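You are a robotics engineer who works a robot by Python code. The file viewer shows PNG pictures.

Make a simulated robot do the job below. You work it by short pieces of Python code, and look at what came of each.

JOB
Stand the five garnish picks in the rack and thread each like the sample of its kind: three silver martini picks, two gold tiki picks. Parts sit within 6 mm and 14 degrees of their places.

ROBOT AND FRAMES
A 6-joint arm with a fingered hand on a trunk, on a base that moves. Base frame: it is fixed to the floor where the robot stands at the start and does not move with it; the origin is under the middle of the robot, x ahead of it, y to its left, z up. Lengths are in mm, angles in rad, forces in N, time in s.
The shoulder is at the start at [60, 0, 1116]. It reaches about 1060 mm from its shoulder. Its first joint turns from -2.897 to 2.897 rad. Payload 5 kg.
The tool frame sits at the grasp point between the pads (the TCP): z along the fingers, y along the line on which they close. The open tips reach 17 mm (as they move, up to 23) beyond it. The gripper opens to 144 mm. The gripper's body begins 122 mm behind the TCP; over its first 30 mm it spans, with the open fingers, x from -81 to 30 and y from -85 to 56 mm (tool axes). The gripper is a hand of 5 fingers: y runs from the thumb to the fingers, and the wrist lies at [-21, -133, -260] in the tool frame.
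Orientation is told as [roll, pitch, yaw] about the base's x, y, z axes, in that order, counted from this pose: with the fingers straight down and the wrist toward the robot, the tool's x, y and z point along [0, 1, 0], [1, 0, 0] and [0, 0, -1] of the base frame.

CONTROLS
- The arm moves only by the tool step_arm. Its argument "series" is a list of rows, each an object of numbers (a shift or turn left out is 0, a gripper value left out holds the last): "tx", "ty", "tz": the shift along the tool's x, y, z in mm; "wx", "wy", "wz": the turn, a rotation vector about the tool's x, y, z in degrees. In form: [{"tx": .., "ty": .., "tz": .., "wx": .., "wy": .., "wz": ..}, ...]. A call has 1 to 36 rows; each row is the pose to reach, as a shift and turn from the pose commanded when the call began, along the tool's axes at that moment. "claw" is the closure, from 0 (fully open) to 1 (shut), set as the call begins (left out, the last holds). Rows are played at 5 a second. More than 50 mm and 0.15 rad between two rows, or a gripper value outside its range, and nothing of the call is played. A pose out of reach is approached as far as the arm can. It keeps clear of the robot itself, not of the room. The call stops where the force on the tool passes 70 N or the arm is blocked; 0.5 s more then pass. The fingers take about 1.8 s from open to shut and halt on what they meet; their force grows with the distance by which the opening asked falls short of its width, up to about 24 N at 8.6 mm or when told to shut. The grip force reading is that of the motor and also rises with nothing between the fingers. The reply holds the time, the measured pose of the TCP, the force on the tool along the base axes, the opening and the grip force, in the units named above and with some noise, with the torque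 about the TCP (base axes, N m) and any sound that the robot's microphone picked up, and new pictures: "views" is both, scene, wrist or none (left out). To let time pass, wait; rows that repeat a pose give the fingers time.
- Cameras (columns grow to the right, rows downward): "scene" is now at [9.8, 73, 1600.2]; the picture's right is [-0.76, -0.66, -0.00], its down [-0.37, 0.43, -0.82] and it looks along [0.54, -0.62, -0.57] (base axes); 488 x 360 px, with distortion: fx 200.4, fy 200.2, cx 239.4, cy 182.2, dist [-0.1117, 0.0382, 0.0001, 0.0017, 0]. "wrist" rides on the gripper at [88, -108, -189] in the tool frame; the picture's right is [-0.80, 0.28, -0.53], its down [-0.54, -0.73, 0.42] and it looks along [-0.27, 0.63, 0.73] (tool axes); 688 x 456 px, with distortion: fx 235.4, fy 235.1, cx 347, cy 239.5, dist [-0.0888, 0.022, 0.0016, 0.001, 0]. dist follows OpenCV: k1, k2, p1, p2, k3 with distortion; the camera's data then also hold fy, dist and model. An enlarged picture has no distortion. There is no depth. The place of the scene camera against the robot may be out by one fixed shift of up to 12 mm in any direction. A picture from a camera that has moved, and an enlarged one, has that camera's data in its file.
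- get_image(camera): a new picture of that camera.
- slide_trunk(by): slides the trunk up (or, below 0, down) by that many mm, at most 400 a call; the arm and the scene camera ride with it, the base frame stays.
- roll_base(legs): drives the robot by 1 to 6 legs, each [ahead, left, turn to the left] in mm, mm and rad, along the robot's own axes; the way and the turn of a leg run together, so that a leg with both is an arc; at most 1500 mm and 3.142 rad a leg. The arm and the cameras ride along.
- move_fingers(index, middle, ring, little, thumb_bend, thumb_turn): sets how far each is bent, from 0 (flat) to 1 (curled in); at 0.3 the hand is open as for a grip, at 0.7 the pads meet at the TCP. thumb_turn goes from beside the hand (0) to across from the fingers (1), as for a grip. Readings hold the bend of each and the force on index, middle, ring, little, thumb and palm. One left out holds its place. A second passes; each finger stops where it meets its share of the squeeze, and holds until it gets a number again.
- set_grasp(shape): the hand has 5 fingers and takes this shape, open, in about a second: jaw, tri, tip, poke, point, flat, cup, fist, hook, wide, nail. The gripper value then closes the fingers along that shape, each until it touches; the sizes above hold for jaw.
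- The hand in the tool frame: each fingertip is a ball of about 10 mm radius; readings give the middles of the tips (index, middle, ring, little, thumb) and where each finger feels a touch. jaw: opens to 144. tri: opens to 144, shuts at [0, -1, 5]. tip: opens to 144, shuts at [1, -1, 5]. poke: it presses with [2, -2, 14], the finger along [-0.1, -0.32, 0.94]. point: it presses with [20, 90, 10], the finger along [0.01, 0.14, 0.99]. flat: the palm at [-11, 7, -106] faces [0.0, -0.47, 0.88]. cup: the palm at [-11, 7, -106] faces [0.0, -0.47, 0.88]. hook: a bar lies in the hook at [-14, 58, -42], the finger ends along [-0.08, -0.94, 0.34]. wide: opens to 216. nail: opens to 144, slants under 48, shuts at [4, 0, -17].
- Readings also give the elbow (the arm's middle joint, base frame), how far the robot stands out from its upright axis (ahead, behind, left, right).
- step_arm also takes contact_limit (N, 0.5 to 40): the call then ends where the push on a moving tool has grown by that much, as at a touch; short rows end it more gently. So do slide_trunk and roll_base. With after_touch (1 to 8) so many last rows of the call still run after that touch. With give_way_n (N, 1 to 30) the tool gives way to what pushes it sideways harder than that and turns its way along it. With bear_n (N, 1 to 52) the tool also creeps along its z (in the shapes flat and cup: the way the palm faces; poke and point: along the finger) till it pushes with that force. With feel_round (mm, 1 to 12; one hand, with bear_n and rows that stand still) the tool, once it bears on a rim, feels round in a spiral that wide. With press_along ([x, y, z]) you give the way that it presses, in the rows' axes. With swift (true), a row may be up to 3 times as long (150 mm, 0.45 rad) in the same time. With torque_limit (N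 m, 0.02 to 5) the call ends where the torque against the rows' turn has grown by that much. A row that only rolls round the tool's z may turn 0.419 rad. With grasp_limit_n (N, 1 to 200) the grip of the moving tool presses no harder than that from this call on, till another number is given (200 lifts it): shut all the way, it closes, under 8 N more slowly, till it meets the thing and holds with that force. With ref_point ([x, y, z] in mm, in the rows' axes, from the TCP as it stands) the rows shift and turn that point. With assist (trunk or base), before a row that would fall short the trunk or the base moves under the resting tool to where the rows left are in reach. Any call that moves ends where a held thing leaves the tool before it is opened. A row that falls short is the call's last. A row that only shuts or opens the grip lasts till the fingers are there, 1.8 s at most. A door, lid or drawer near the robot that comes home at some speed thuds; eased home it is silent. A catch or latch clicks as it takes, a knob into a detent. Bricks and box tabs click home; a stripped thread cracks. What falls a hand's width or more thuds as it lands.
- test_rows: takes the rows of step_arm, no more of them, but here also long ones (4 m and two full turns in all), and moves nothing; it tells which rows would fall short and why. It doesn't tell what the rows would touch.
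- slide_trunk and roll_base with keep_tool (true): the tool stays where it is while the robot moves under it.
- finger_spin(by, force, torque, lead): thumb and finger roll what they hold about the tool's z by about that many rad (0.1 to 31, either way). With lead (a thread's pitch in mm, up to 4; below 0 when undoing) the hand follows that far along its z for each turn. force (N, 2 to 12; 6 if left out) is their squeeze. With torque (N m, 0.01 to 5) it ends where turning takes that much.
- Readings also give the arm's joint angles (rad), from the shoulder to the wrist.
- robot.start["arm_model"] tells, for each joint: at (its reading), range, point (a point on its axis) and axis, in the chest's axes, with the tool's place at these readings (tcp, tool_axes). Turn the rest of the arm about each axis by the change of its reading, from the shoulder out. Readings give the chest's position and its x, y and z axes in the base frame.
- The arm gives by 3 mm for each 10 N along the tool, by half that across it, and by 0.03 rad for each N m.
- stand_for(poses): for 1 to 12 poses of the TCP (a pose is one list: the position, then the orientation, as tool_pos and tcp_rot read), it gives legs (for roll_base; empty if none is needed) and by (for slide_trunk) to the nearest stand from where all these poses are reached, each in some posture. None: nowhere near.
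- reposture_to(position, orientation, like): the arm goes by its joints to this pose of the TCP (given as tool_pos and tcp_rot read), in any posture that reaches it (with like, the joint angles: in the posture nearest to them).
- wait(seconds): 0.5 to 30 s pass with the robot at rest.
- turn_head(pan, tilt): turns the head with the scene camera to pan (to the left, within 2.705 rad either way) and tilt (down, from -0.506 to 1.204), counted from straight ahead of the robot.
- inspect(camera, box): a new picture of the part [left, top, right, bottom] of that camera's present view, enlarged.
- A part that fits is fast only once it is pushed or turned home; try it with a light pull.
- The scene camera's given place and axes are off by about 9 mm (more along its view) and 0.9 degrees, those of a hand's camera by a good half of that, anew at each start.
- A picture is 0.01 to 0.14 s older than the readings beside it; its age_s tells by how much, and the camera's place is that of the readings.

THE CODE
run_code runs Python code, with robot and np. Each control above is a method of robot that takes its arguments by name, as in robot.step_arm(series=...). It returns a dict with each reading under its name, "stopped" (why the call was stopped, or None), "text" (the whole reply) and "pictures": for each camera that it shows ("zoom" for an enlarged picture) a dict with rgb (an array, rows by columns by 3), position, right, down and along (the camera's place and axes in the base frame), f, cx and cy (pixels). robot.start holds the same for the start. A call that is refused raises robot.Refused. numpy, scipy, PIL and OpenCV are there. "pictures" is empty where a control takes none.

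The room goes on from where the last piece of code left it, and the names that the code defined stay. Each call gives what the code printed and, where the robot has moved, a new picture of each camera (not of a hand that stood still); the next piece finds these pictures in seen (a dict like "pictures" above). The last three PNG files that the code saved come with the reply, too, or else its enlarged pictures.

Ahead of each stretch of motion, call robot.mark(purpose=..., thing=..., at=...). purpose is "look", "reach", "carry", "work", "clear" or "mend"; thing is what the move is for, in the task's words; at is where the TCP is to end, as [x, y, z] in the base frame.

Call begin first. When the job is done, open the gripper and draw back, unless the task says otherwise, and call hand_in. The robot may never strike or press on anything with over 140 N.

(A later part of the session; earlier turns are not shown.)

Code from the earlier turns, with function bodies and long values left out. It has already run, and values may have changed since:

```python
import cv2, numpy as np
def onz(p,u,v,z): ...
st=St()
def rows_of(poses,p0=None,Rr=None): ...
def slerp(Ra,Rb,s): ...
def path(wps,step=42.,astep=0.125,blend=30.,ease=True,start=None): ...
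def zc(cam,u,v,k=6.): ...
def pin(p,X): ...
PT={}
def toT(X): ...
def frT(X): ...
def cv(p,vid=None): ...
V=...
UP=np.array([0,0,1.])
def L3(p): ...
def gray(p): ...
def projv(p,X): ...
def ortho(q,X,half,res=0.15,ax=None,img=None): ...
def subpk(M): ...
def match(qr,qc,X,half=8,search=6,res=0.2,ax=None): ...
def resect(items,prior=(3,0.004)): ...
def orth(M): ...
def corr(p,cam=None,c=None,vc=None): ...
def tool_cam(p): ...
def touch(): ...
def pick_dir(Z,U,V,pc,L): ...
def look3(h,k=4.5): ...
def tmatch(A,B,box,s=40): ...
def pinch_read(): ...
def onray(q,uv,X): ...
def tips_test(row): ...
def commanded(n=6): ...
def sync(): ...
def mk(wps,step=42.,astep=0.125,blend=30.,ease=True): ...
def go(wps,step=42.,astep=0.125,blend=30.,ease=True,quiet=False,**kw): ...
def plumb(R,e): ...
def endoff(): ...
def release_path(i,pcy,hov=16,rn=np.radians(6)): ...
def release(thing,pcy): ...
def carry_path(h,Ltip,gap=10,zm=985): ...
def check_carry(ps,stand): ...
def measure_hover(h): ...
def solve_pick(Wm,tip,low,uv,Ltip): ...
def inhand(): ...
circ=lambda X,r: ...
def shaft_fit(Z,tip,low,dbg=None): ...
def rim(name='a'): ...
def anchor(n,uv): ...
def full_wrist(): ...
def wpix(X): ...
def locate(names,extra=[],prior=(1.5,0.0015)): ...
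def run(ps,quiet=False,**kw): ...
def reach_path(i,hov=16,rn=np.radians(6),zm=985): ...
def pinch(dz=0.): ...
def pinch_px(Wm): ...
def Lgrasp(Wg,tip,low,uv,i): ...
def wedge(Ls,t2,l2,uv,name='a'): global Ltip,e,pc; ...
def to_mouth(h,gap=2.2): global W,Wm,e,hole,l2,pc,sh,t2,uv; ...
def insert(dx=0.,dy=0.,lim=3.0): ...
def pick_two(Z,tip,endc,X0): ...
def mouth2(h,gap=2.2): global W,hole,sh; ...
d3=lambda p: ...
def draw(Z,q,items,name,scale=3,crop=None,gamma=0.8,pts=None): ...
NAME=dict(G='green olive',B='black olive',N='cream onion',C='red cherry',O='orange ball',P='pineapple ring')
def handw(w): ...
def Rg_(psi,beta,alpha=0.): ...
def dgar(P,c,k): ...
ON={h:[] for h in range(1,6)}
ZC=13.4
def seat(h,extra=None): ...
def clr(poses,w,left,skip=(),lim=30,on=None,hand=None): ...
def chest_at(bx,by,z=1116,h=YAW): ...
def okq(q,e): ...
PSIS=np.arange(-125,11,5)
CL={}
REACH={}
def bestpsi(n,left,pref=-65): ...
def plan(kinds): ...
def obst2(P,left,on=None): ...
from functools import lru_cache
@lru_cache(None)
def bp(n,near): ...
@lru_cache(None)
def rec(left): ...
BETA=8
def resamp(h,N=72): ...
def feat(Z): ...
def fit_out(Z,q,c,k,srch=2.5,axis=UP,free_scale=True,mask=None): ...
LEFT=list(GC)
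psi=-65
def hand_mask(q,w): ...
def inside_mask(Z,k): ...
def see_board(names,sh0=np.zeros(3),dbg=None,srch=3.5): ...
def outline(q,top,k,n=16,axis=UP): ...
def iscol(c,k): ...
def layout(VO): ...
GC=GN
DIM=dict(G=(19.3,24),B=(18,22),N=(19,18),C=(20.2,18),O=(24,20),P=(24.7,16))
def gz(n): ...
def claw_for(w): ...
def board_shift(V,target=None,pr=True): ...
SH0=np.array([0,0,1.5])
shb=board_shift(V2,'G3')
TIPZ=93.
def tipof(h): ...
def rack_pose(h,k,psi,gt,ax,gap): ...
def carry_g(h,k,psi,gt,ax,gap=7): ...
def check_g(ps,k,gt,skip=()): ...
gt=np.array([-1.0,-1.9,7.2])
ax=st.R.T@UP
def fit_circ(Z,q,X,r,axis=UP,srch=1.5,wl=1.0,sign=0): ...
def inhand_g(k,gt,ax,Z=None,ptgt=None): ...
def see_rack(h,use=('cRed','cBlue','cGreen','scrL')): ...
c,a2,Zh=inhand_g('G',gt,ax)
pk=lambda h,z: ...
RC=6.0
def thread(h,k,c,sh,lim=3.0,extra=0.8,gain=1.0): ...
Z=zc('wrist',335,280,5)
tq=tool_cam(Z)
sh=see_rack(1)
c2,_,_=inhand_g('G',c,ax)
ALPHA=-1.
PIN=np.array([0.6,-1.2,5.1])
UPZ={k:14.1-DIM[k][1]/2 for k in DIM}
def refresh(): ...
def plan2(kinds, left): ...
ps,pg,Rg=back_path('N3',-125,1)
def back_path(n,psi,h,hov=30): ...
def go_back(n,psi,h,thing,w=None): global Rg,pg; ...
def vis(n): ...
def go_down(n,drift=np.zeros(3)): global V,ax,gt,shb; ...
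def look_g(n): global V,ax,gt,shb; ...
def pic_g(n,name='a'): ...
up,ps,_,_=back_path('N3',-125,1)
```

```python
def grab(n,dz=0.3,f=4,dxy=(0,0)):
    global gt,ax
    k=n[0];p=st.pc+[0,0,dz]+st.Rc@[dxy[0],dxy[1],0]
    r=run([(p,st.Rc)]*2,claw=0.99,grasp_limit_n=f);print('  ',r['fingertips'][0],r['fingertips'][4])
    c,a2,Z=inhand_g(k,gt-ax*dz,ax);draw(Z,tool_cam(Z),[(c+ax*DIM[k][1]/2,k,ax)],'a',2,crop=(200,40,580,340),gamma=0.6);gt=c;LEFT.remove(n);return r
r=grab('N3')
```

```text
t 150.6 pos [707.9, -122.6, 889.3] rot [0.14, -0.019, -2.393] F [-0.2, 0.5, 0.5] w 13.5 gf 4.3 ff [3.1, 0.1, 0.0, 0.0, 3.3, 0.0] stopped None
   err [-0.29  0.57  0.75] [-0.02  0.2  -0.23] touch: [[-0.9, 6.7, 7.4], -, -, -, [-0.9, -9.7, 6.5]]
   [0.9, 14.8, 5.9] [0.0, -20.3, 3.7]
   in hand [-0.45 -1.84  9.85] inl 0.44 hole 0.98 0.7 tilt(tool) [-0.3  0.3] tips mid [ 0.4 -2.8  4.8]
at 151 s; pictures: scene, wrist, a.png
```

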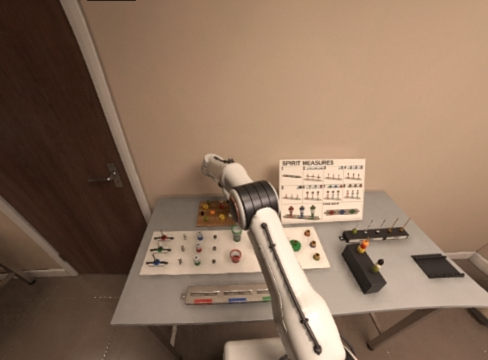

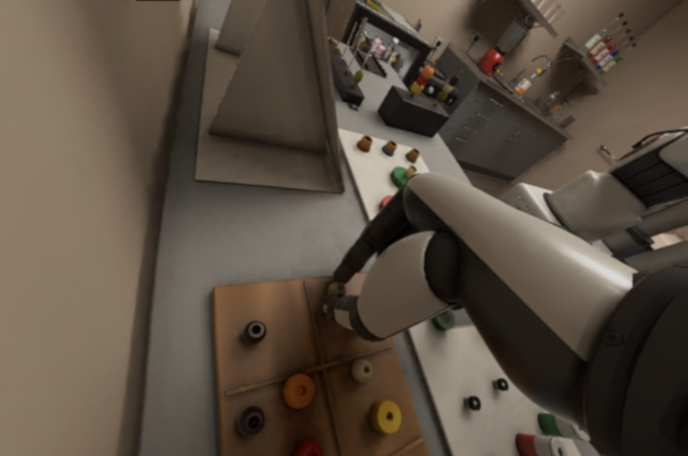

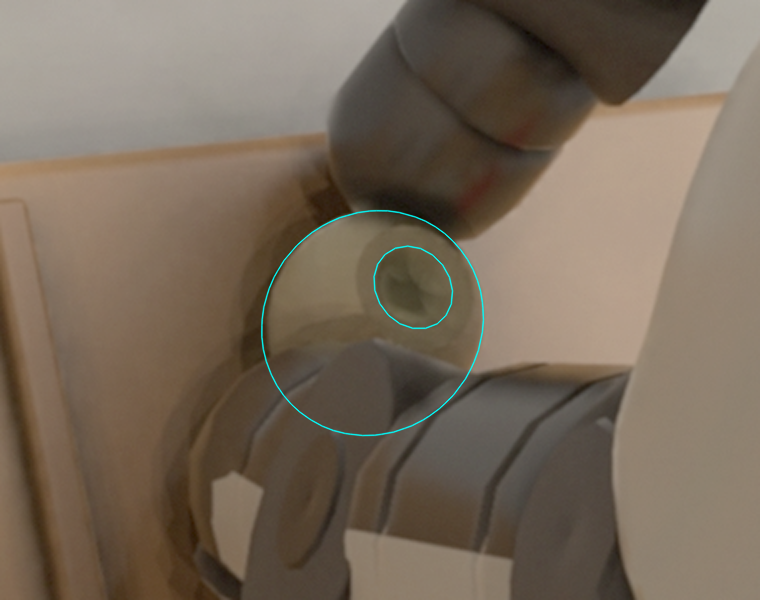

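```python
DRIFT=frT([-0.8,-0.3,0])
def carry_to(h,k,psi,gap=7):
    global c,a2,sh,Zh
    g0=gt+np.array([0,1.2,0]);ps=carry_g(h,k,psi,g0,ax,gap);ps[-1]=(ps[-1][0]-frT([1.2,0.9,0]),ps[-1][1])
    H=handw(DIM[k][0]-4);H['gar']=np.array([[*g0,12.5]]);cl=clr(ps[3:-1],0,LEFT,hand=H,lim=30);p2,R2=ps[-1];dn=(tipof(h)[2]+DIM[k][1]/2+gap)-seat(h,k)[2]
    cl2=clr([(p2-[0,0,dn*s],R2) for s in (0,0.5,0.8,1)],DIM[k][0]+9,[],lim=30,skip=('rack',f'pick{h}'));print('  ',len(ps),cl,cl2)
    assert min([v[0] for v in list(cl.values())+list(cl2.values())]+[99])>=8,'too close'
    robot.mark(purpose='carry',thing=NAME[k],at=L3(p2-[0,0,dn]))
    r=run(ps);print('  ',r['fingertips'][0],r['fingertips'][4])
    c,a2,Zh=inhand_g(k,gt,ax);sh=see_rack(h);o=st.p+st.R@c-pk(h,TIPZ)
    print('   centre-tip',toT(o).round(2),'true-cmd',toT(sh(st.p)+st.p-st.pc).round(1))
    return o
def pic_h(h,k,name='a'):
    Z=zc('wrist',335,290,5)
    draw(Z,tool_cam(Z),[(c+ax*DIM[k][1]/2,k,ax)],name,2,crop=(150,50,600,420),pts=[pin(cv(Z),pk(h,z)) for z in (93,70,50,30,ZC)],gamma=0.6)
DIM['N']=(18.3,18)
o=carry_to(1,'N',-130);pic_h(1,'N')
```

```text
15 {'pick1': (11, 'gar')} {'pick2': (25, 'index'), 'tikiTip': (24, 'palm')}
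t 154.7 pos [453.5, -536.1, 1003.2] rot [0.137, -0.021, -2.472] F [-0.5, 0.3, -0.1] w 13.4 gf 3.9 ff [3.0, 0.0, 0.0, 0.0, 2.9, 0.0] stopped None
   err [ 0.09  0.28 -0.03] [0.06 0.2  0.25] touch: [[0.2, 7.3, 6.8], -, -, -, [-0.9, -9.5, 6.1]]
   [2.2, 14.2, 5.3] [-0.1, -18.8, 4.0]
   in hand [-0.22 -1.75  9.88] inl 0.49 hole 0.82 0.58 tilt(tool) [ 4.3 -0.6] tips mid [ 1.  -2.3  4.6]
   [(2, 1.0, 0.97, [0.4, -3.0]), (3, 1.0, 0.95, [1.2, -3.0]), (4, 1.02, 0.88, [-0.5, -2.0])]
   cRed 0.99 [ 2.1  -6.71]   cBlue 0.99 [ 1.73 -6.65]   cGreen 0.87 [ 3.11 -5.75]   scrL 0.86 [-1.09 -0.66]
   shift at tcp [0.56 1.08 0.58] rot [0.02 0.05 0.08] res [-0.01 -0.13 -0.12  0.09  0.48  0.01 -0.12 -0.09  0.04  0.21 -0.24  0.31  0.2  -0.99]
   centre-tip [ 0.28  1.18 16.52] true-cmd [0.7 1.4 0.6]
at 155 s; pictures: scene, wrist, a.png
```

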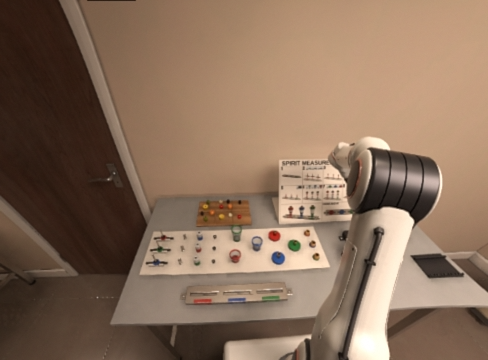

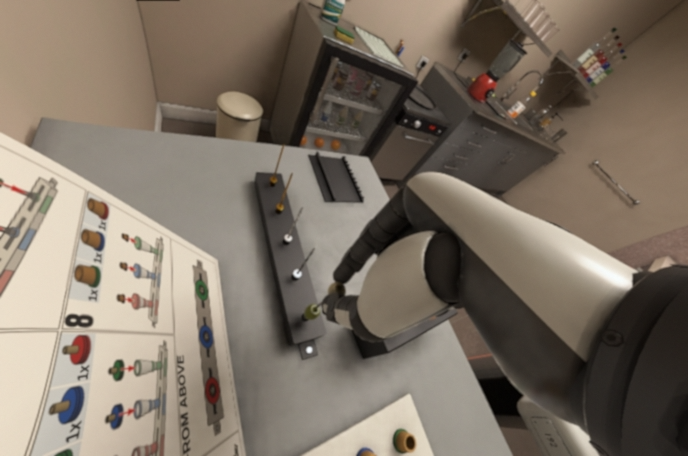

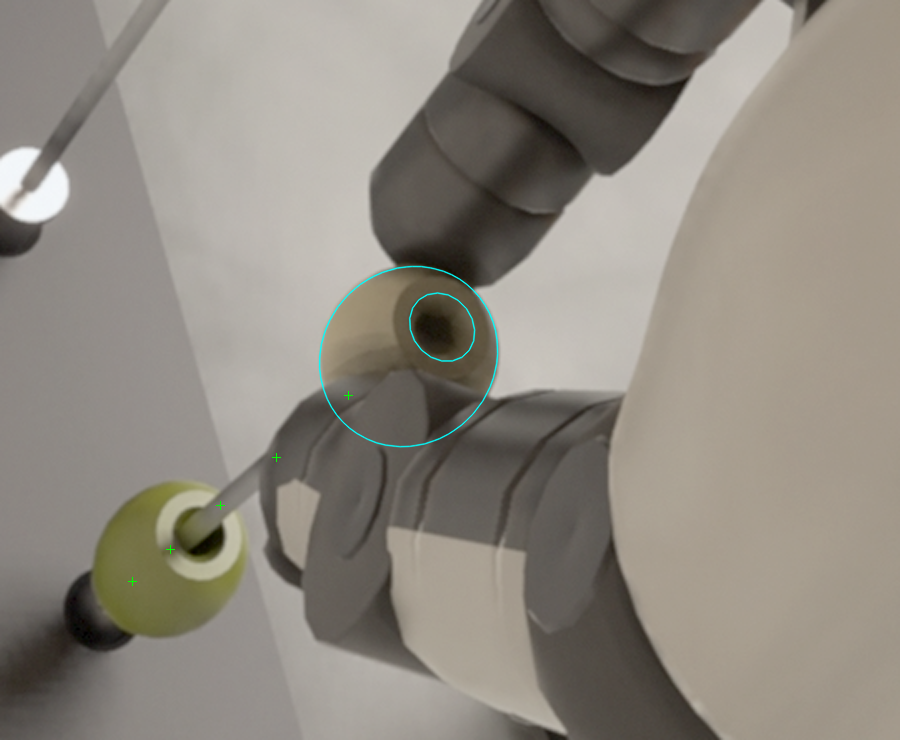

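```python
def do_thread(h,k,drift=np.zeros(3)):
    global sh,c
    sh0=sh;r=thread(h,k,c,lambda X:sh0(X)+drift)
    sh=see_rack(h);c,_,_=inhand_g(k,c,ax);o=st.p+st.R@c-(seat(h,k)-sh(seat(h,k)));print('   centre-seat',toT(o).round(2),'true-cmd',toT(sh(st.p)+st.p-st.pc).round(1));return o
o=do_thread(1,'N');pic_h(1,'N')
```

```text
off [ 0.28  1.18 16.52] depth 63.1 {'pick1': (3, 'thumb')}
!! stopped in row 11: the force on the tool changed by as much as was asked; the commanded pose now lies on the row's line, as far along as the tool got
t 158.6 pos [454.3, -537.8, 940.6] rot [0.137, -0.021, -2.472] F [-0.7, -0.2, 1.5] w 12.9 gf 3.6 ff [3.3, 0.1, 0.0, 0.0, 3.5, 0.0] stopped stopped in row 11: the force on the tool changed by as much as was asked; the commanded pose now lies on the row's line, as far along as the tool got
   err [ 1.66 -0.4  -0.01] [0.06 0.19 0.23] touch: [[-1.1, 7.4, 7.5], -, -, -, [0.4, -10.6, 5.6]]
   went 62.6 of 63.1 [1.1, 15.6, 5.4] [0.7, -19.3, 3.6]
   [(2, 0.99, 0.95, [-3.6, 1.4]), (3, 1.0, 0.95, [-2.3, 0.6]), (4, 1.02, 0.82, [-4.3, 1.3]), (5, 1.02, 0.8, [-3.0, 1.3])]
   cRed 0.97 [-2.08 -0.71]   cBlue 0.99 [-2.65 -1.48]   cGreen 0.87 [-1.   -1.37]   scrL 0.82 [-4.33  4.06]
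   shift at tcp [-0.35  0.37  0.88] rot [ 0.02  0.09 -0.01] res [-0.01 -0.16 -0.24  0.1   0.35 -0.02  0.12  0.03 -0.12 -0.1   0.01  0.19 -0.28  0.3   0.24 -1.1 ]
   in hand [-0.17 -1.44  9.9 ] inl 0.35 hole 0.81 0.6 tilt(tool) [3.1 2.6] tips mid [ 0.9 -1.9  4.5]
   centre-seat [ 0.35 -1.31  0.82] true-cmd [ 1.3 -0.   0.9]
at 159 s; pictures: scene, wrist, a.png
```

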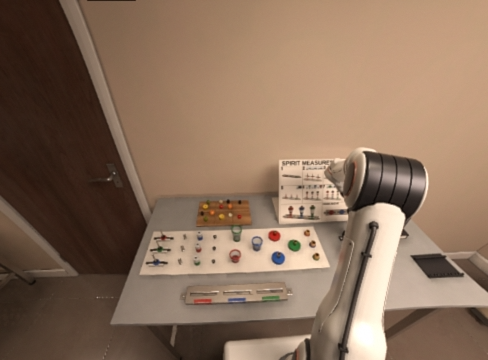

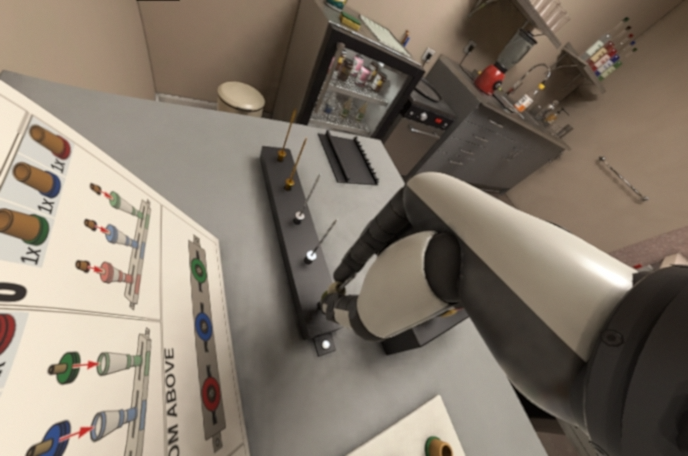

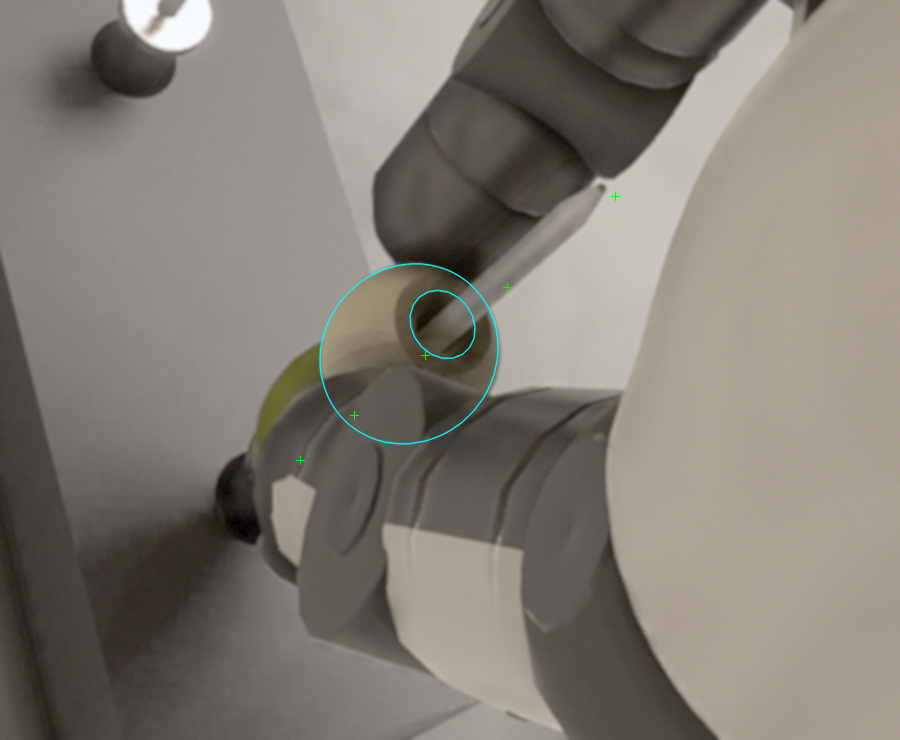

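```python
ON[1].append('N')
def fetch(n,psi,h,thing):
    r=go_back(n,psi,h,thing)
    o,hh=go_down(n)
    if abs(o[0])<2.5 and abs(o[1])<2.5 and hh<UPZ[n[0]]+1.3:
        dxy=[0.8*x if abs(x)>1.1 else 0 for x in o[:2]]
        if any(dxy):
            run([(st.pc+st.Rc@[dxy[0],dxy[1],0]+[0,0,0.2],st.Rc)]);o,hh=look_g(n)
        grab(n);return True
    pic_g(n);print('NOT GRABBED');return False
fetch('B3',-35,1,'cream onion')
```

```text
16 {'B3': (20, 'thumb'), 'wall': (20, 'index')}
t 165.2 pos [799.1, -115.8, 917.8] rot [0.139, -0.015, -0.82] F [-1.0, -0.9, 0.5] w 28.3 gf 0.1 ff [0.0, 0.0, 0.0, 0.0, 0.0, 0.1] stopped None
   err [ 0.22  0.09 -0.44] [ 0.07  0.12 -0.1 ] None
   shift [-1.7   0.25  1.16] n 10 {'G1': 0.1, 'O1': 0.4, 'P2': 0.1, 'C1': 0.0, 'N1': 0.2, 'B2': 0.2, 'O2': 0.1, 'N2': 0.3, 'C2': 0.2, 'B3': 0.4}
   move [ -1.8   0.7 -30. ] {'O2': (16, 'thumb')}
t 166.9 pos [797.7, -115.3, 888.2] rot [0.139, -0.015, -0.82] F [-0.4, -0.7, -1.4] w 28.3 gf 0.1 ff [0.0, 0.0, 0.0, 0.1, 0.1, 0.0] stopped None
   err [ 0.54 -0.44 -0.09] [ 0.07  0.12 -0.1 ] None
   shift [-0.69 -0.27  1.35] n 9 {'G1': 0.1, 'O1': 0.3, 'C1': 0.1, 'N1': 0.2, 'B2': 0.1, 'O2': 0.2, 'N2': 0.3, 'C2': 0.2, 'B3': 0.1}
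   garnish [ 0.03 -0.46  8.27] off pinch [0.94 0.34 0.14] above 3.3 gap 30.9
t 168.2 pos [797.5, -115.4, 888.4] rot [0.139, -0.015, -0.82] F [-0.6, 0.0, -0.3] w 12.2 gf 4.3 ff [3.8, 0.0, 0.1, 0.0, 4.0, 0.1] stopped None
   err [ 0.36 -0.58 -0.19] [ 0.07  0.12 -0.1 ] touch: [[-1.1, 6.5, 6.9], -, -, -, [0.1, -11.2, 6.2]]
   [0.6, 14.1, 6.3] [1.2, -20.4, 4.7]
   in hand [-0.33 -1.2   8.51] inl 0.65 hole 0.94 0.57 tilt(tool) [-3.2  0.1] tips mid [ 0.9 -3.1  5.5]
at 168 s; pictures: scene, wrist, a.png
```

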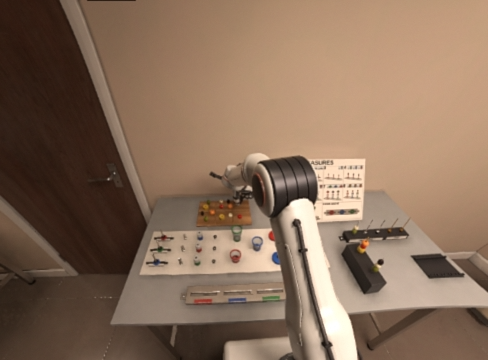

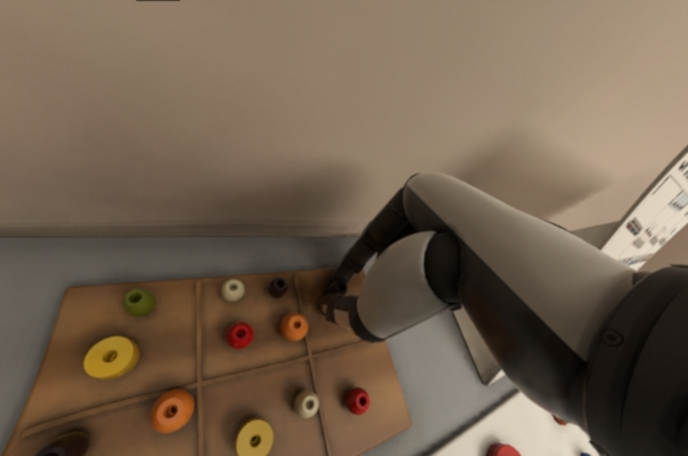

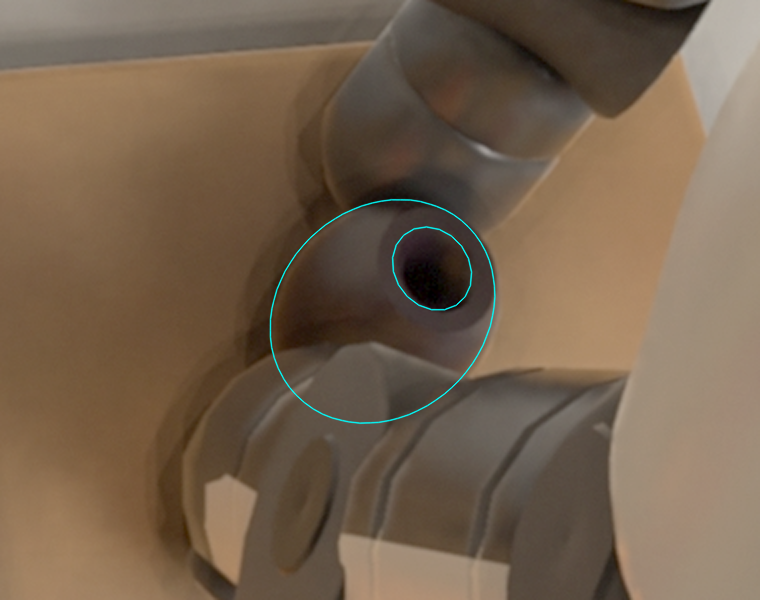

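```python
DIM['B']=(17.5,22)
def deliver(h,k,psi,auto=True):
    o=carry_to(h,k,psi);pic_h(h,k,'a')
    tc=toT(sh(st.p)+st.p-st.pc);dr=frT([0.55*(1.2-tc[0]),0.55*(0.4-tc[1]),0])
    if auto and np.linalg.norm(o[:2])<4 and np.linalg.norm(c-gt)<2.6 and st.r['finger forces'][0]>1.5:
        o=do_thread(h,k,dr);pic_h(h,k,'b');return o
    print('NOT THREADED')
o=deliver(1,'B',-120)
```

```text
17 {'pick1': (12, 'gar')} {'pick2': (22, 'index')}
t 172.7 pos [454.0, -535.2, 1004.2] rot [0.143, -0.018, -2.304] F [-0.3, 0.1, 0.5] w 11.3 gf 3.7 ff [3.4, 0.0, 0.0, 0.0, 3.6, 0.0] stopped None
   err [0.07 0.99 0.32] [-0.28 -0.06 -0.12] touch: [[-1.2, 6.3, 6.4], -, -, -, [0.9, -11.4, 5.7]]
   [0.6, 14.1, 6.3] [0.1, -20.5, 4.1]
   in hand [-0.44 -1.54  8.49] inl 0.58 hole 1.02 0.77 tilt(tool) [-1.3  0.2] tips mid [ 0.4 -3.2  5.2]
   [(2, 1.0, 1.0, [0.9, -4.4]), (3, 1.0, 0.95, [1.9, -4.1]), (4, 1.02, 0.92, [-0.6, -3.0])]
   cRed 0.99 [ 4.33 -8.07]   cBlue 0.99 [ 3.63 -7.38]   cGreen 0.86 [ 4.46 -5.93]   scrL 0.86 [-0.44 -2.22]
   shift at tcp [0.68 1.51 0.56] rot [0.03 0.05 0.04] res [ 0.06 -0.11 -0.16  0.1   0.6   0.03 -0.13 -0.11 -0.02  0.18 -0.3   0.21  0.3  -1.04]
   centre-tip [ 0.21  2.96 18.87] true-cmd [0.7 2.5 0.9]
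   off [ 0.46  1.8  18.87] depth 45.5 {'pick1': (2, 'thumb')}
!! stopped in row 9: the force on the tool changed by as much as was asked; the commanded pose now lies on the row's line, as far along as the tool got
t 175.7 pos [453.3, -539.0, 958.5] rot [0.143, -0.018, -2.304] F [-0.6, 0.1, 2.4] w 12.0 gf 4.0 ff [4.1, 0.1, 0.0, 0.0, 4.3, 0.1] stopped stopped in row 9: the force on the tool changed by as much as was asked; the commanded pose now lies on the row's line, as far along as the tool got
   err [ 0.53 -0.83  0.3 ] [-0.18 -0.07 -0.06] touch: [[-1.0, 6.8, 7.5], -, -, -, [0.3, -10.6, 4.8]]
   went 45.7 of 45.5 [0.6, 14.1, 6.3] [0.1, -20.5, 4.1]
   [(2, 0.99, 0.95, [0.9, -4.7]), (3, 1.01, 0.95, [1.6, -4.5]), (4, 1.02, 0.83, [-0.6, -3.8]), (5, 1.01, 0.83, [-0.2, -3.0])]
   cRed 0.98 [ 3.34 -6.66]   cBlue 0.98 [ 2.6  -6.98]   cGreen 0.87 [ 3.49 -6.22]   scrL 0.84 [-0.49 -0.98]
   shift at tcp [ 0.4   1.21 -0.1 ] rot [ 0.01  0.06 -0.02] res [-0.04 -0.09 -0.22  0.05  0.31  0.07  0.19 -0.01 -0.09 -0.14 -0.04  0.2  -0.33  0.27  0.3  -1.13]
   in hand [-1.05 -1.    8.41] inl 0.6 hole 0.87 0.68 tilt(tool) [2.3 0.8] tips mid [ 0.4 -3.2  5.2]
   centre-seat [-0.76 -1.38 -0.9 ] true-cmd [0.9 0.4 0.2]
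at 176 s; pictures: scene, wrist, a.png, b.png
```

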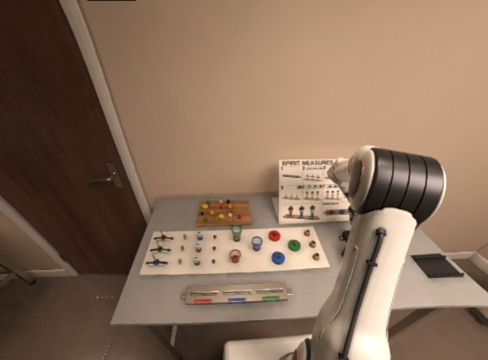

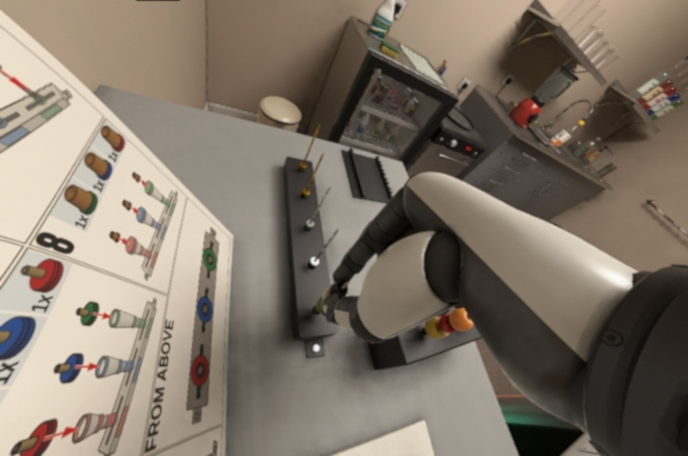

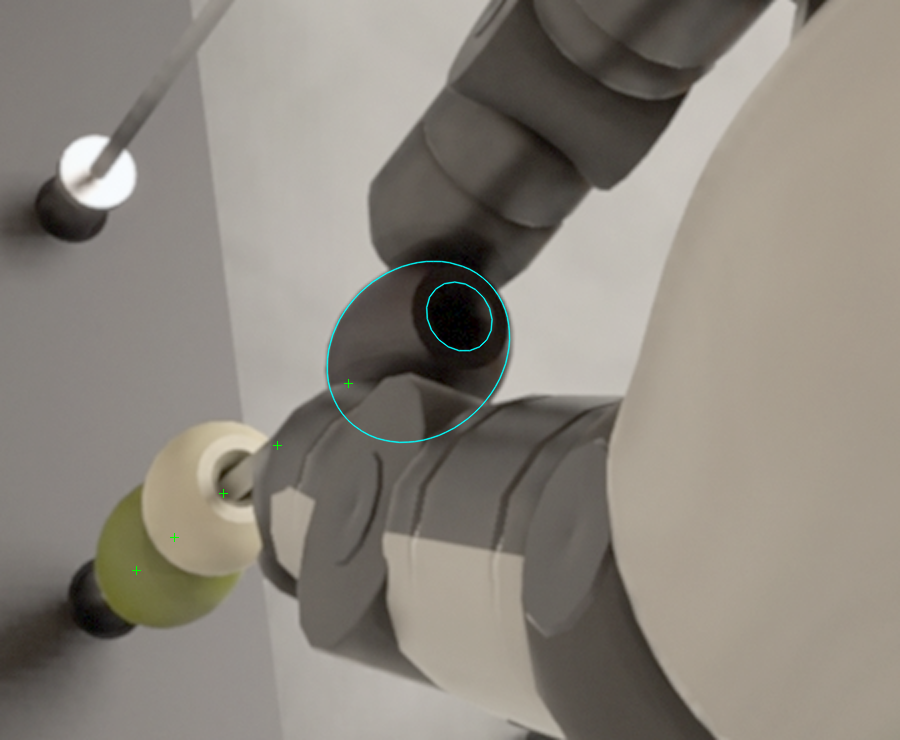

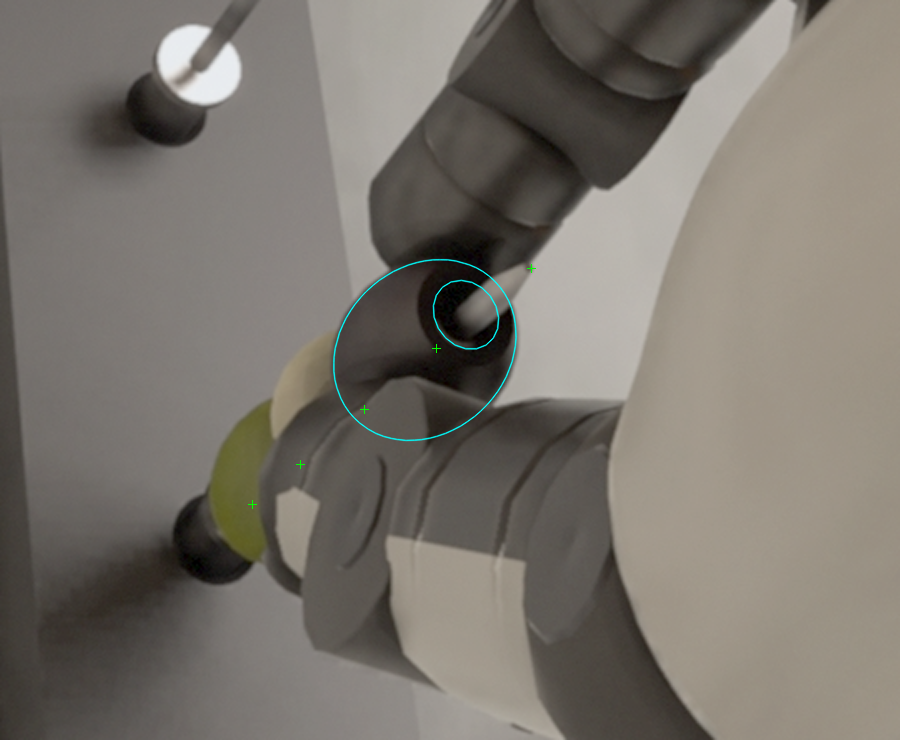

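```python
ON[1].append('B')
def deliver(h,k,psi,auto=True):
    o=carry_to(h,k,psi);pic_h(h,k,'a')
    tc=toT(sh(st.p)+st.p-st.pc);dr=frT([0.6*(1.1-tc[0]),0.75*(0.3-tc[1]),0])
    if auto and np.linalg.norm(o[:2])<4 and np.linalg.norm(c-gt)<2.6 and st.r['finger forces'][0]>1.5:
        o=do_thread(h,k,dr);pic_h(h,k,'b');return o
    print('NOT THREADED')
refresh();print(plan2('PCOPCOGNBGNB',LEFT));print([(int(p),round(min(v for m,v in CL['P2',p].items()),1)) for p in PSIS if REACH['P2',p]])
psi=plan2('PCOPCOGNBGNB',LEFT)[2][0];assert psi[0]=='P2'
UPZ['P']=5.7
fetch('P2',-30,1,'black olive')
```

```text
(10.6, 173.9, (('P1', -80, 11.9), ('C2', -55, 16.4), ('O2', -45, 13.7), ('P2', -25, 16.0), ('C1', -85, 14.7), ('O1', -5, 11.1), ('G2', -55, 15.9), ('N2', -75, 23.4), ('B2', -45, 10.6), ('G1', -70, 22.5), ('N1', -70, 19.3), ('B1', -75, 39.1)))
[(-125, 7.6), (-120, 8.0), (-115, 6.4), (-110, 4.2), (-105, 2.1), (-100, 0.2), (-95, -1.5), (-90, -2.7), (-85, -3.5), (-80, -3.8), (-75, -3.5), (-70, -2.7), (-65, -1.4), (-60, 0.3), (-55, 2.2), (-50, 4.3), (-45, 6.6), (-40, 8.9), (-35, 11.2), (-30, 13.6), (-25, 16.0), (-20, 18.4), (-15, 20.7)]
Traceback (most recent call last):
  File "code136", line 9, in <module>
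    psi=plan2('PCOPCOGNBGNB',LEFT)[2][0];assert psi[0]=='P2'
                                                ^^^^^^^^^^^^
AssertionError
at 176 s; pictures: none, as the robot has not moved
```

```python
UPZ['P']=5.7
fetch('P2',-30,1,'black olive')
```

```text
16 {'P2': (22, 'thumb'), 'N2': (29, 'index')}
t 182.6 pos [721.8, -5.6, 920.5] rot [0.141, -0.016, -0.73] F [-0.1, 0.1, 0.8] w 36.8 gf 0.0 ff [0.1, 0.1, 0.0, 0.0, 0.0, 0.0] stopped None
   err [-0.09 -0.77  1.43] [0.11 0.   0.06] None
   shift [ 0.41 -1.12  0.46] n 8 {'G1': 0.4, 'P1': 0.3, 'B1': 0.6, 'G2': 0.1, 'O1': 0.3, 'P2': 0.3, 'C1': 0.3, 'N1': 0.9}
   move [  0.4   0.2 -32.3] {'N2': (14, 'index')}
t 184.5 pos [721.7, -4.0, 889.2] rot [0.141, -0.016, -0.73] F [0.1, 0.4, 0.5] w 36.8 gf 0.1 ff [0.0, 0.1, 0.0, 0.1, 0.1, 0.0] stopped None
   err [-0.9   0.62  2.45] [0.11 0.   0.06] None
   shift [-0.84 -0.49  1.13] n 8 {'G1': 0.6, 'P1': 0.2, 'B1': 0.4, 'G2': 0.1, 'O1': 0.5, 'P2': 0.2, 'C1': 0.3, 'N1': 0.9}
   garnish [-1.53 -0.94 11.07] off pinch [-0.5  -0.34 -0.08] above 5.9 gap 38.4
t 186.6 pos [721.8, -4.1, 889.4] rot [0.141, -0.016, -0.73] F [-0.1, -0.3, -0.2] w 18.9 gf 3.6 ff [3.5, 0.0, 0.0, 0.0, 3.5, 0.0] stopped None
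   err [-0.79  0.54  2.35] [0.11 0.   0.06] touch: [[0.2, 10.6, 5.8], -, -, -, [1.0, -13.4, 4.5]]
   [0.8, 18.4, 5.8] [-0.2, -22.8, 4.3]
   in hand [-1.12 -0.9  11.44] inl 0.43 hole 0.93 0.7 tilt(tool) [-4.3 -2.5] tips mid [ 0.3 -2.2  5. ]
at 187 s; pictures: scene, wrist, a.png
```

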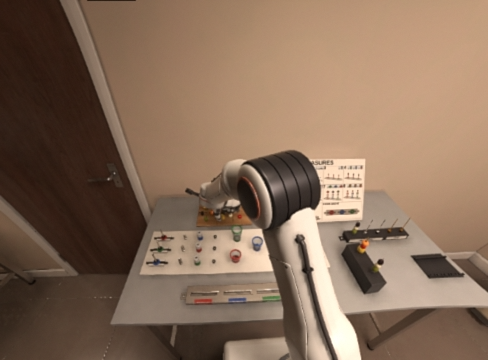

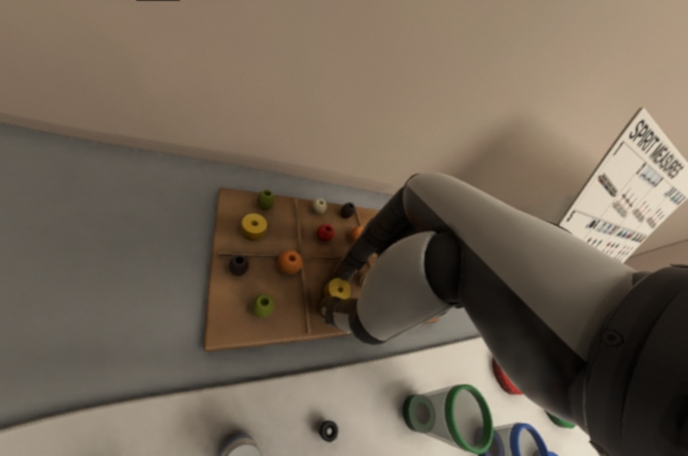

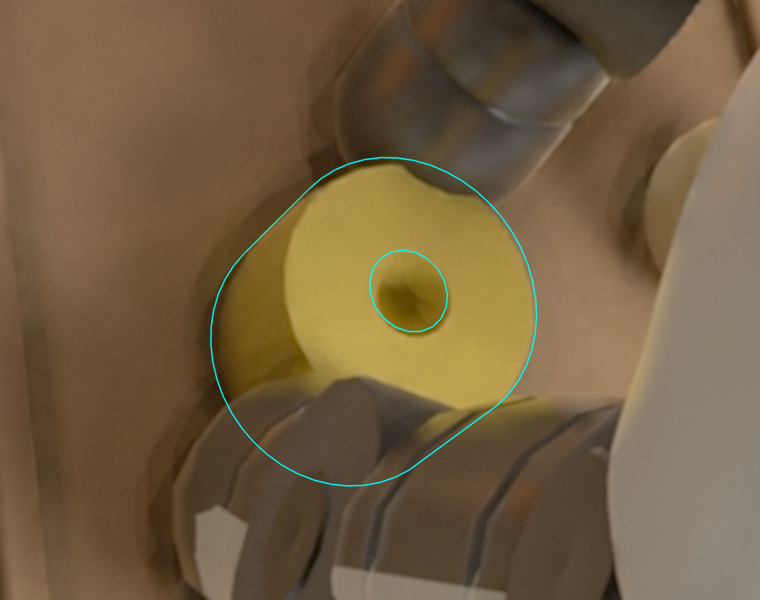

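```python
DIM['P']=(24,16)
ps=carry_g(5,'P',-138,gt,ax);print(robot.test_rows(series=rows_of(ps,st.pc,st.Rc))['text'][:200]);print([toT(p).round().tolist() for p,R in ps])
o=deliver(5,'P',-138,auto=False)
```

```text
every row is in reach
fingertips at the last pose, as now bent (base frame): [[388.0, -781.0, 998.0], [395.0, -748.0, 1079.0], [387.0, -725.0, 1086.0], [379.0, -709.0, 1091.0], [422.0, -759.0, 999.0]]
[[708.0, 142.0, 892.0], [708.0, 142.0, 915.0], [697.0, 122.0, 944.0], [683.0, 99.0, 956.0], [669.0, 75.0, 968.0], [655.0, 49.0, 979.0], [641.0, 14.0, 989.0], [627.0, -29.0, 996.0], [613.0, -72.0, 1003.0], [599.0, -115.0, 1010.0], [585.0, -158.0, 1017.0], [575.0, -203.0, 1021.0], [572.0, -248.0, 1022.0], [569.0, -294.0, 1021.0], [566.0, -340.0, 1021.0], [564.0, -386.0, 1021.0], [561.0, -431.0, 1021.0], [559.0, -477.0, 1021.0], [556.0, -523.0, 1020.0], [553.0, -569.0, 1020.0], [551.0, -615.0, 1018.0], [551.0, -659.0, 1008.0], [551.0, -672.0, 1004.0]]
   23 {'pick5': (10, 'gar'), 'pick2': (23, 'gar'), 'pick3': (23, 'gar'), 'pick1': (20, 'gar'), 'pick4': (17, 'gar')} {'pick4': (15, 'thumb')}
t 191.8 pos [401.4, -769.8, 1003.0] rot [0.137, -0.013, -2.611] F [0.2, -0.3, -0.2] w 18.9 gf 3.6 ff [3.5, 0.1, 0.1, 0.1, 3.4, 0.0] stopped None
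   err [-0.69  0.48 -0.88] [ 0.28 -0.03  0.28] touch: [[0.1, 9.6, 7.4], -, -, -, [1.8, -12.4, 3.9]]
   [0.8, 18.4, 5.8] [1.1, -22.3, 3.8]
   in hand [-0.63 -1.07 11.5 ] inl 0.51 hole 0.97 0.73 tilt(tool) [-2.1  3.4] tips mid [ 1.  -2.   4.8]
   [(3, 0.99, 0.97, [5.8, -6.2]), (4, 0.98, 0.95, [4.1, -3.0]), (5, 0.98, 0.95, [5.0, -2.8])]

   shift at tcp [1.48 0.16 0.33] rot [-0.01 -0.01 -0.05] res [-0.23  0.19  0.19 -0.22  0.    0.01]
   centre-tip [ 0.94  0.35 14.43] true-cmd [ 0.8  0.6 -0.5]
NOT THREADED
at 192 s; pictures: scene, wrist, a.png
```

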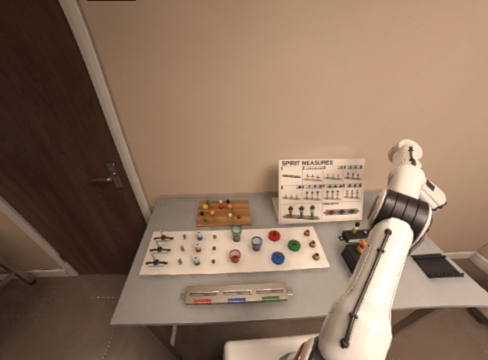

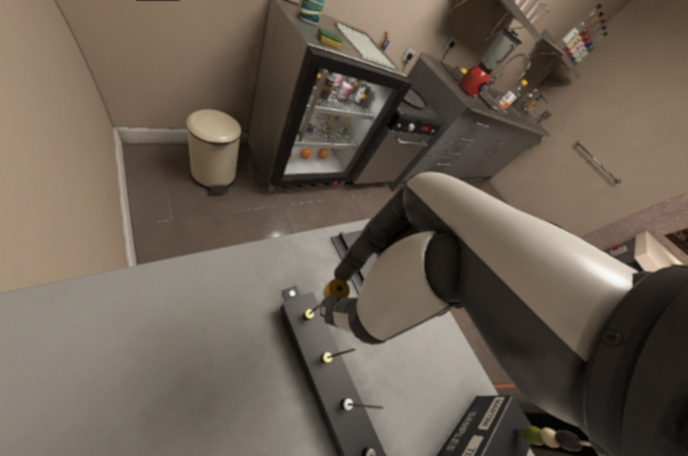

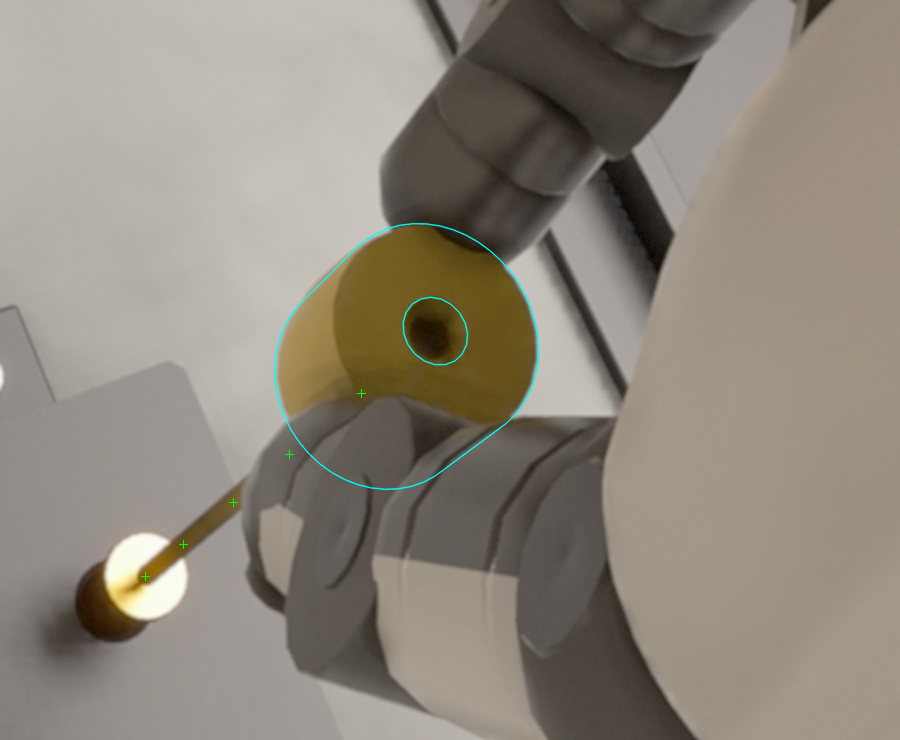

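```python
u,v=wpix(PT['scrR']);Z=zc('wrist',u,v,6);X=PT['scrR']-sh(PT['scrR']);uv,s,inl=fit_circ(Z,cv(Z),X,4.5,srch=2.5,wl=1.5);X2=onz(cv(Z),*uv,X[2]);print(s,inl,toT(X2-X));SCR=PT['scrR']+X2-X;RSCR=4.5*s
_loc=locate
def see_rack(h,use=('cRed','cBlue','cGreen','scrL')):
    it=[];lab=[]
    for j,X,rr in [(j,PT[f'h{j}']+[0,0,ZC],RC) for j in range(1,6) if not ON[j]]+[('scrR',SCR,RSCR)]:
        u,v=wpix(X)
        if not(15<u<673 and 15<v<441) or np.linalg.norm(X-st.p)>270: continue
        Z=zc('wrist',u,v,6);uv,s,inl=fit_circ(Z,cv(Z),X,rr,srch=2.2,wl=1.5)
        lab.append((j,float(round(s,2)),round(inl,2),(uv-pin(cv(Z),X)).round(1).tolist()))
        if inl>0.6 and abs(s-1)<0.08: it.append((Z,X,*uv))
    print('  ',lab)
    return locate(list(use),extra=it)
tc=toT(sh(st.p)+st.p-st.pc);dr=frT([0.3*(1.1-tc[0]),0.6*(0.3-tc[1]),0])
o=do_thread(5,'P',dr);pic_h(5,'P','b')
```

```text
0.9706617795902592 1.0 [0.7  0.28 0.  ]
   off [ 1.03  0.14 14.43] depth 86.0 {'pick4': (14, 'thumb'), 'pick5': (7, 'thumb')}
t 196.1 pos [399.8, -771.3, 917.0] rot [0.14, -0.015, -2.617] F [0.2, -1.0, 1.9] w 18.9 gf 4.0 ff [3.5, 0.0, 0.0, 0.1, 3.9, 0.0] stopped None
   err [-0.92 -1.17 -0.05] [ 0.08 -0.02 -0.06] touch: [[0.0, 9.5, 5.8], -, -, -, [2.4, -12.9, 5.4]]
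   went 86.8 of 86.0 [0.8, 18.4, 5.8] [1.1, -22.3, 3.8]
   [(3, 0.99, 0.95, [8.8, -4.2]), (4, 0.98, 0.92, [6.8, -0.8]), (5, 0.67, 0.38, [6.0, 3.8]), ('scrR', 0.98, 1.0, [6.7, -0.7])]

   shift at tcp [ 1.38 -0.37 -0.18] rot [-0.02 -0.01 -0.04] res [-0.22  0.17  0.15 -0.22  0.01  0.02]
   in hand [-0.45 -0.91 11.53] inl 0.53 hole 0.83 0.7 tilt(tool) [-0.7  1.3] tips mid [ 1.  -2.   4.8]
   centre-seat [-0.42 -2.27 -0.48] true-cmd [ 0.5 -1.5 -0.2]
at 196 s; pictures: scene, wrist, b.png
```

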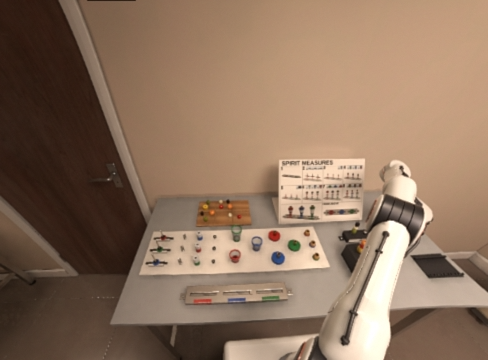

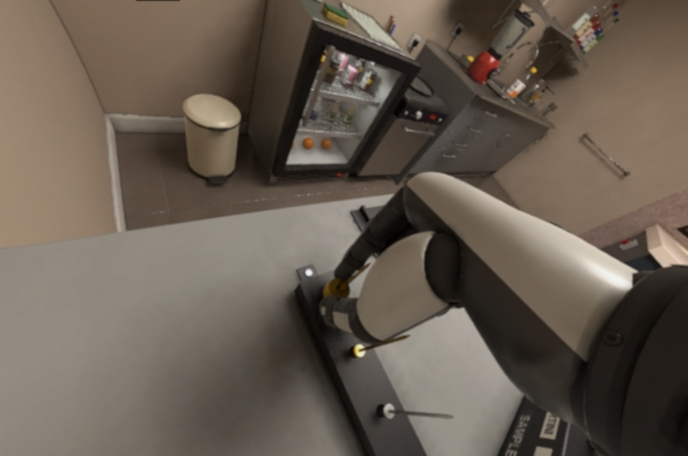

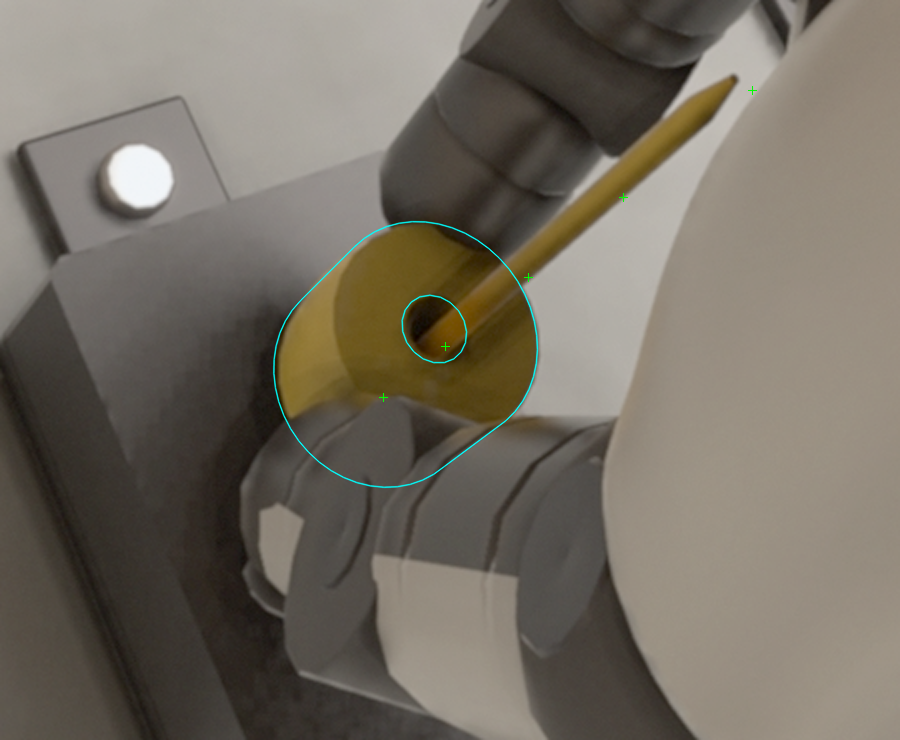

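```python
ON[5].append('P')
def claw_for(w): return float(np.clip(0.955-(w-8.9)/128,0,0.98))
TGT={1:(1.1,0.3),2:(1.0,0.0),3:(0.9,-0.4),4:(0.7,-0.9),5:(0.6,-1.3)}
def deliver(h,k,psi,auto=True):
    o=carry_to(h,k,psi);pic_h(h,k,'a')
    tc=toT(sh(st.p)+st.p-st.pc);dr=frT([0.6*(TGT[h][0]-tc[0]),0.75*(TGT[h][1]-tc[1]),0])
    if auto and np.linalg.norm(o[:2])<4.5 and np.linalg.norm(c-gt)<2.6 and st.r['finger forces'][0]>1.5:
        o=do_thread(h,k,dr);pic_h(h,k,'b');return o
    print('NOT THREADED')
fetch('C2',-55,5,'pineapple ring')
```

```text
20 {'C2': (24, 'thumb')}
t 204.4 pos [701.2, -86.8, 921.1] rot [0.143, -0.016, -1.168] F [0.2, -0.9, -1.0] w 29.8 gf 0.0 ff [0.1, 0.0, 0.0, 0.0, 0.1, 0.1] stopped None
   err [-1.04  0.61  2.47] [ 0.14 -0.15 -0.03] None
   shift [-1.53 -0.3   1.01] n 8 {'G2': 0.1, 'O1': 0.2, 'C1': 0.2, 'N1': 0.3, 'B2': 0.3, 'O2': 0.4, 'N2': 0.2, 'C2': 0.5}
   move [ -0.5  -0.7 -33. ] {'N2': (17, 'thumb')}
!! stopped in row 5: the force on the tool changed by as much as was asked; the commanded pose now lies on the row's line, as far along as the tool got
t 206.7 pos [702.1, -87.0, 887.6] rot [0.14, -0.015, -1.166] F [0.2, -1.1, 0.8] w 30.2 gf 0.0 ff [0.0, 0.1, 0.0, 0.0, 0.5, 0.0] stopped stopped in row 5: the force on the tool changed by as much as was asked; the commanded pose now lies on the row's line, as far along as the tool got
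   err [ 1.05  1.38 -0.02] [-0.02 -0.03  0.08] touch: [-, -, -, -, [-5.6, -29.5, 15.7]]
   shift [0.15 0.34 0.61] n 8 {'G2': 0.1, 'O1': 0.3, 'C1': 0.2, 'N1': 0.4, 'B2': 0.3, 'O2': 0.1, 'N2': 0.2, 'C2': 0.1}
   garnish [-0.02 -0.89 10.02] off pinch [ 0.24 -0.01  0.03] above 5.1 gap 33.2
t 208.0 pos [702.1, -86.9, 887.4] rot [0.14, -0.016, -1.17] F [0.0, -0.3, 0.2] w 14.5 gf 3.8 ff [4.5, 0.0, 0.0, 0.1, 4.5, 0.0] stopped None
   err [ 1.02  1.48 -0.52] [-0.08 -0.05 -0.15] touch: [[2.3, 6.2, 8.9], -, -, -, [-1.4, -13.0, 6.3]]
   [1.1, 15.0, 6.4] [-0.5, -21.4, 3.1]
   in hand [-0.46 -1.4  10.26] inl 0.43 hole 0.94 0.7 tilt(tool) [ 0.8 -3.7] tips mid [ 0.3 -3.2  4.8]
at 208 s; pictures: scene, wrist, a.png
```

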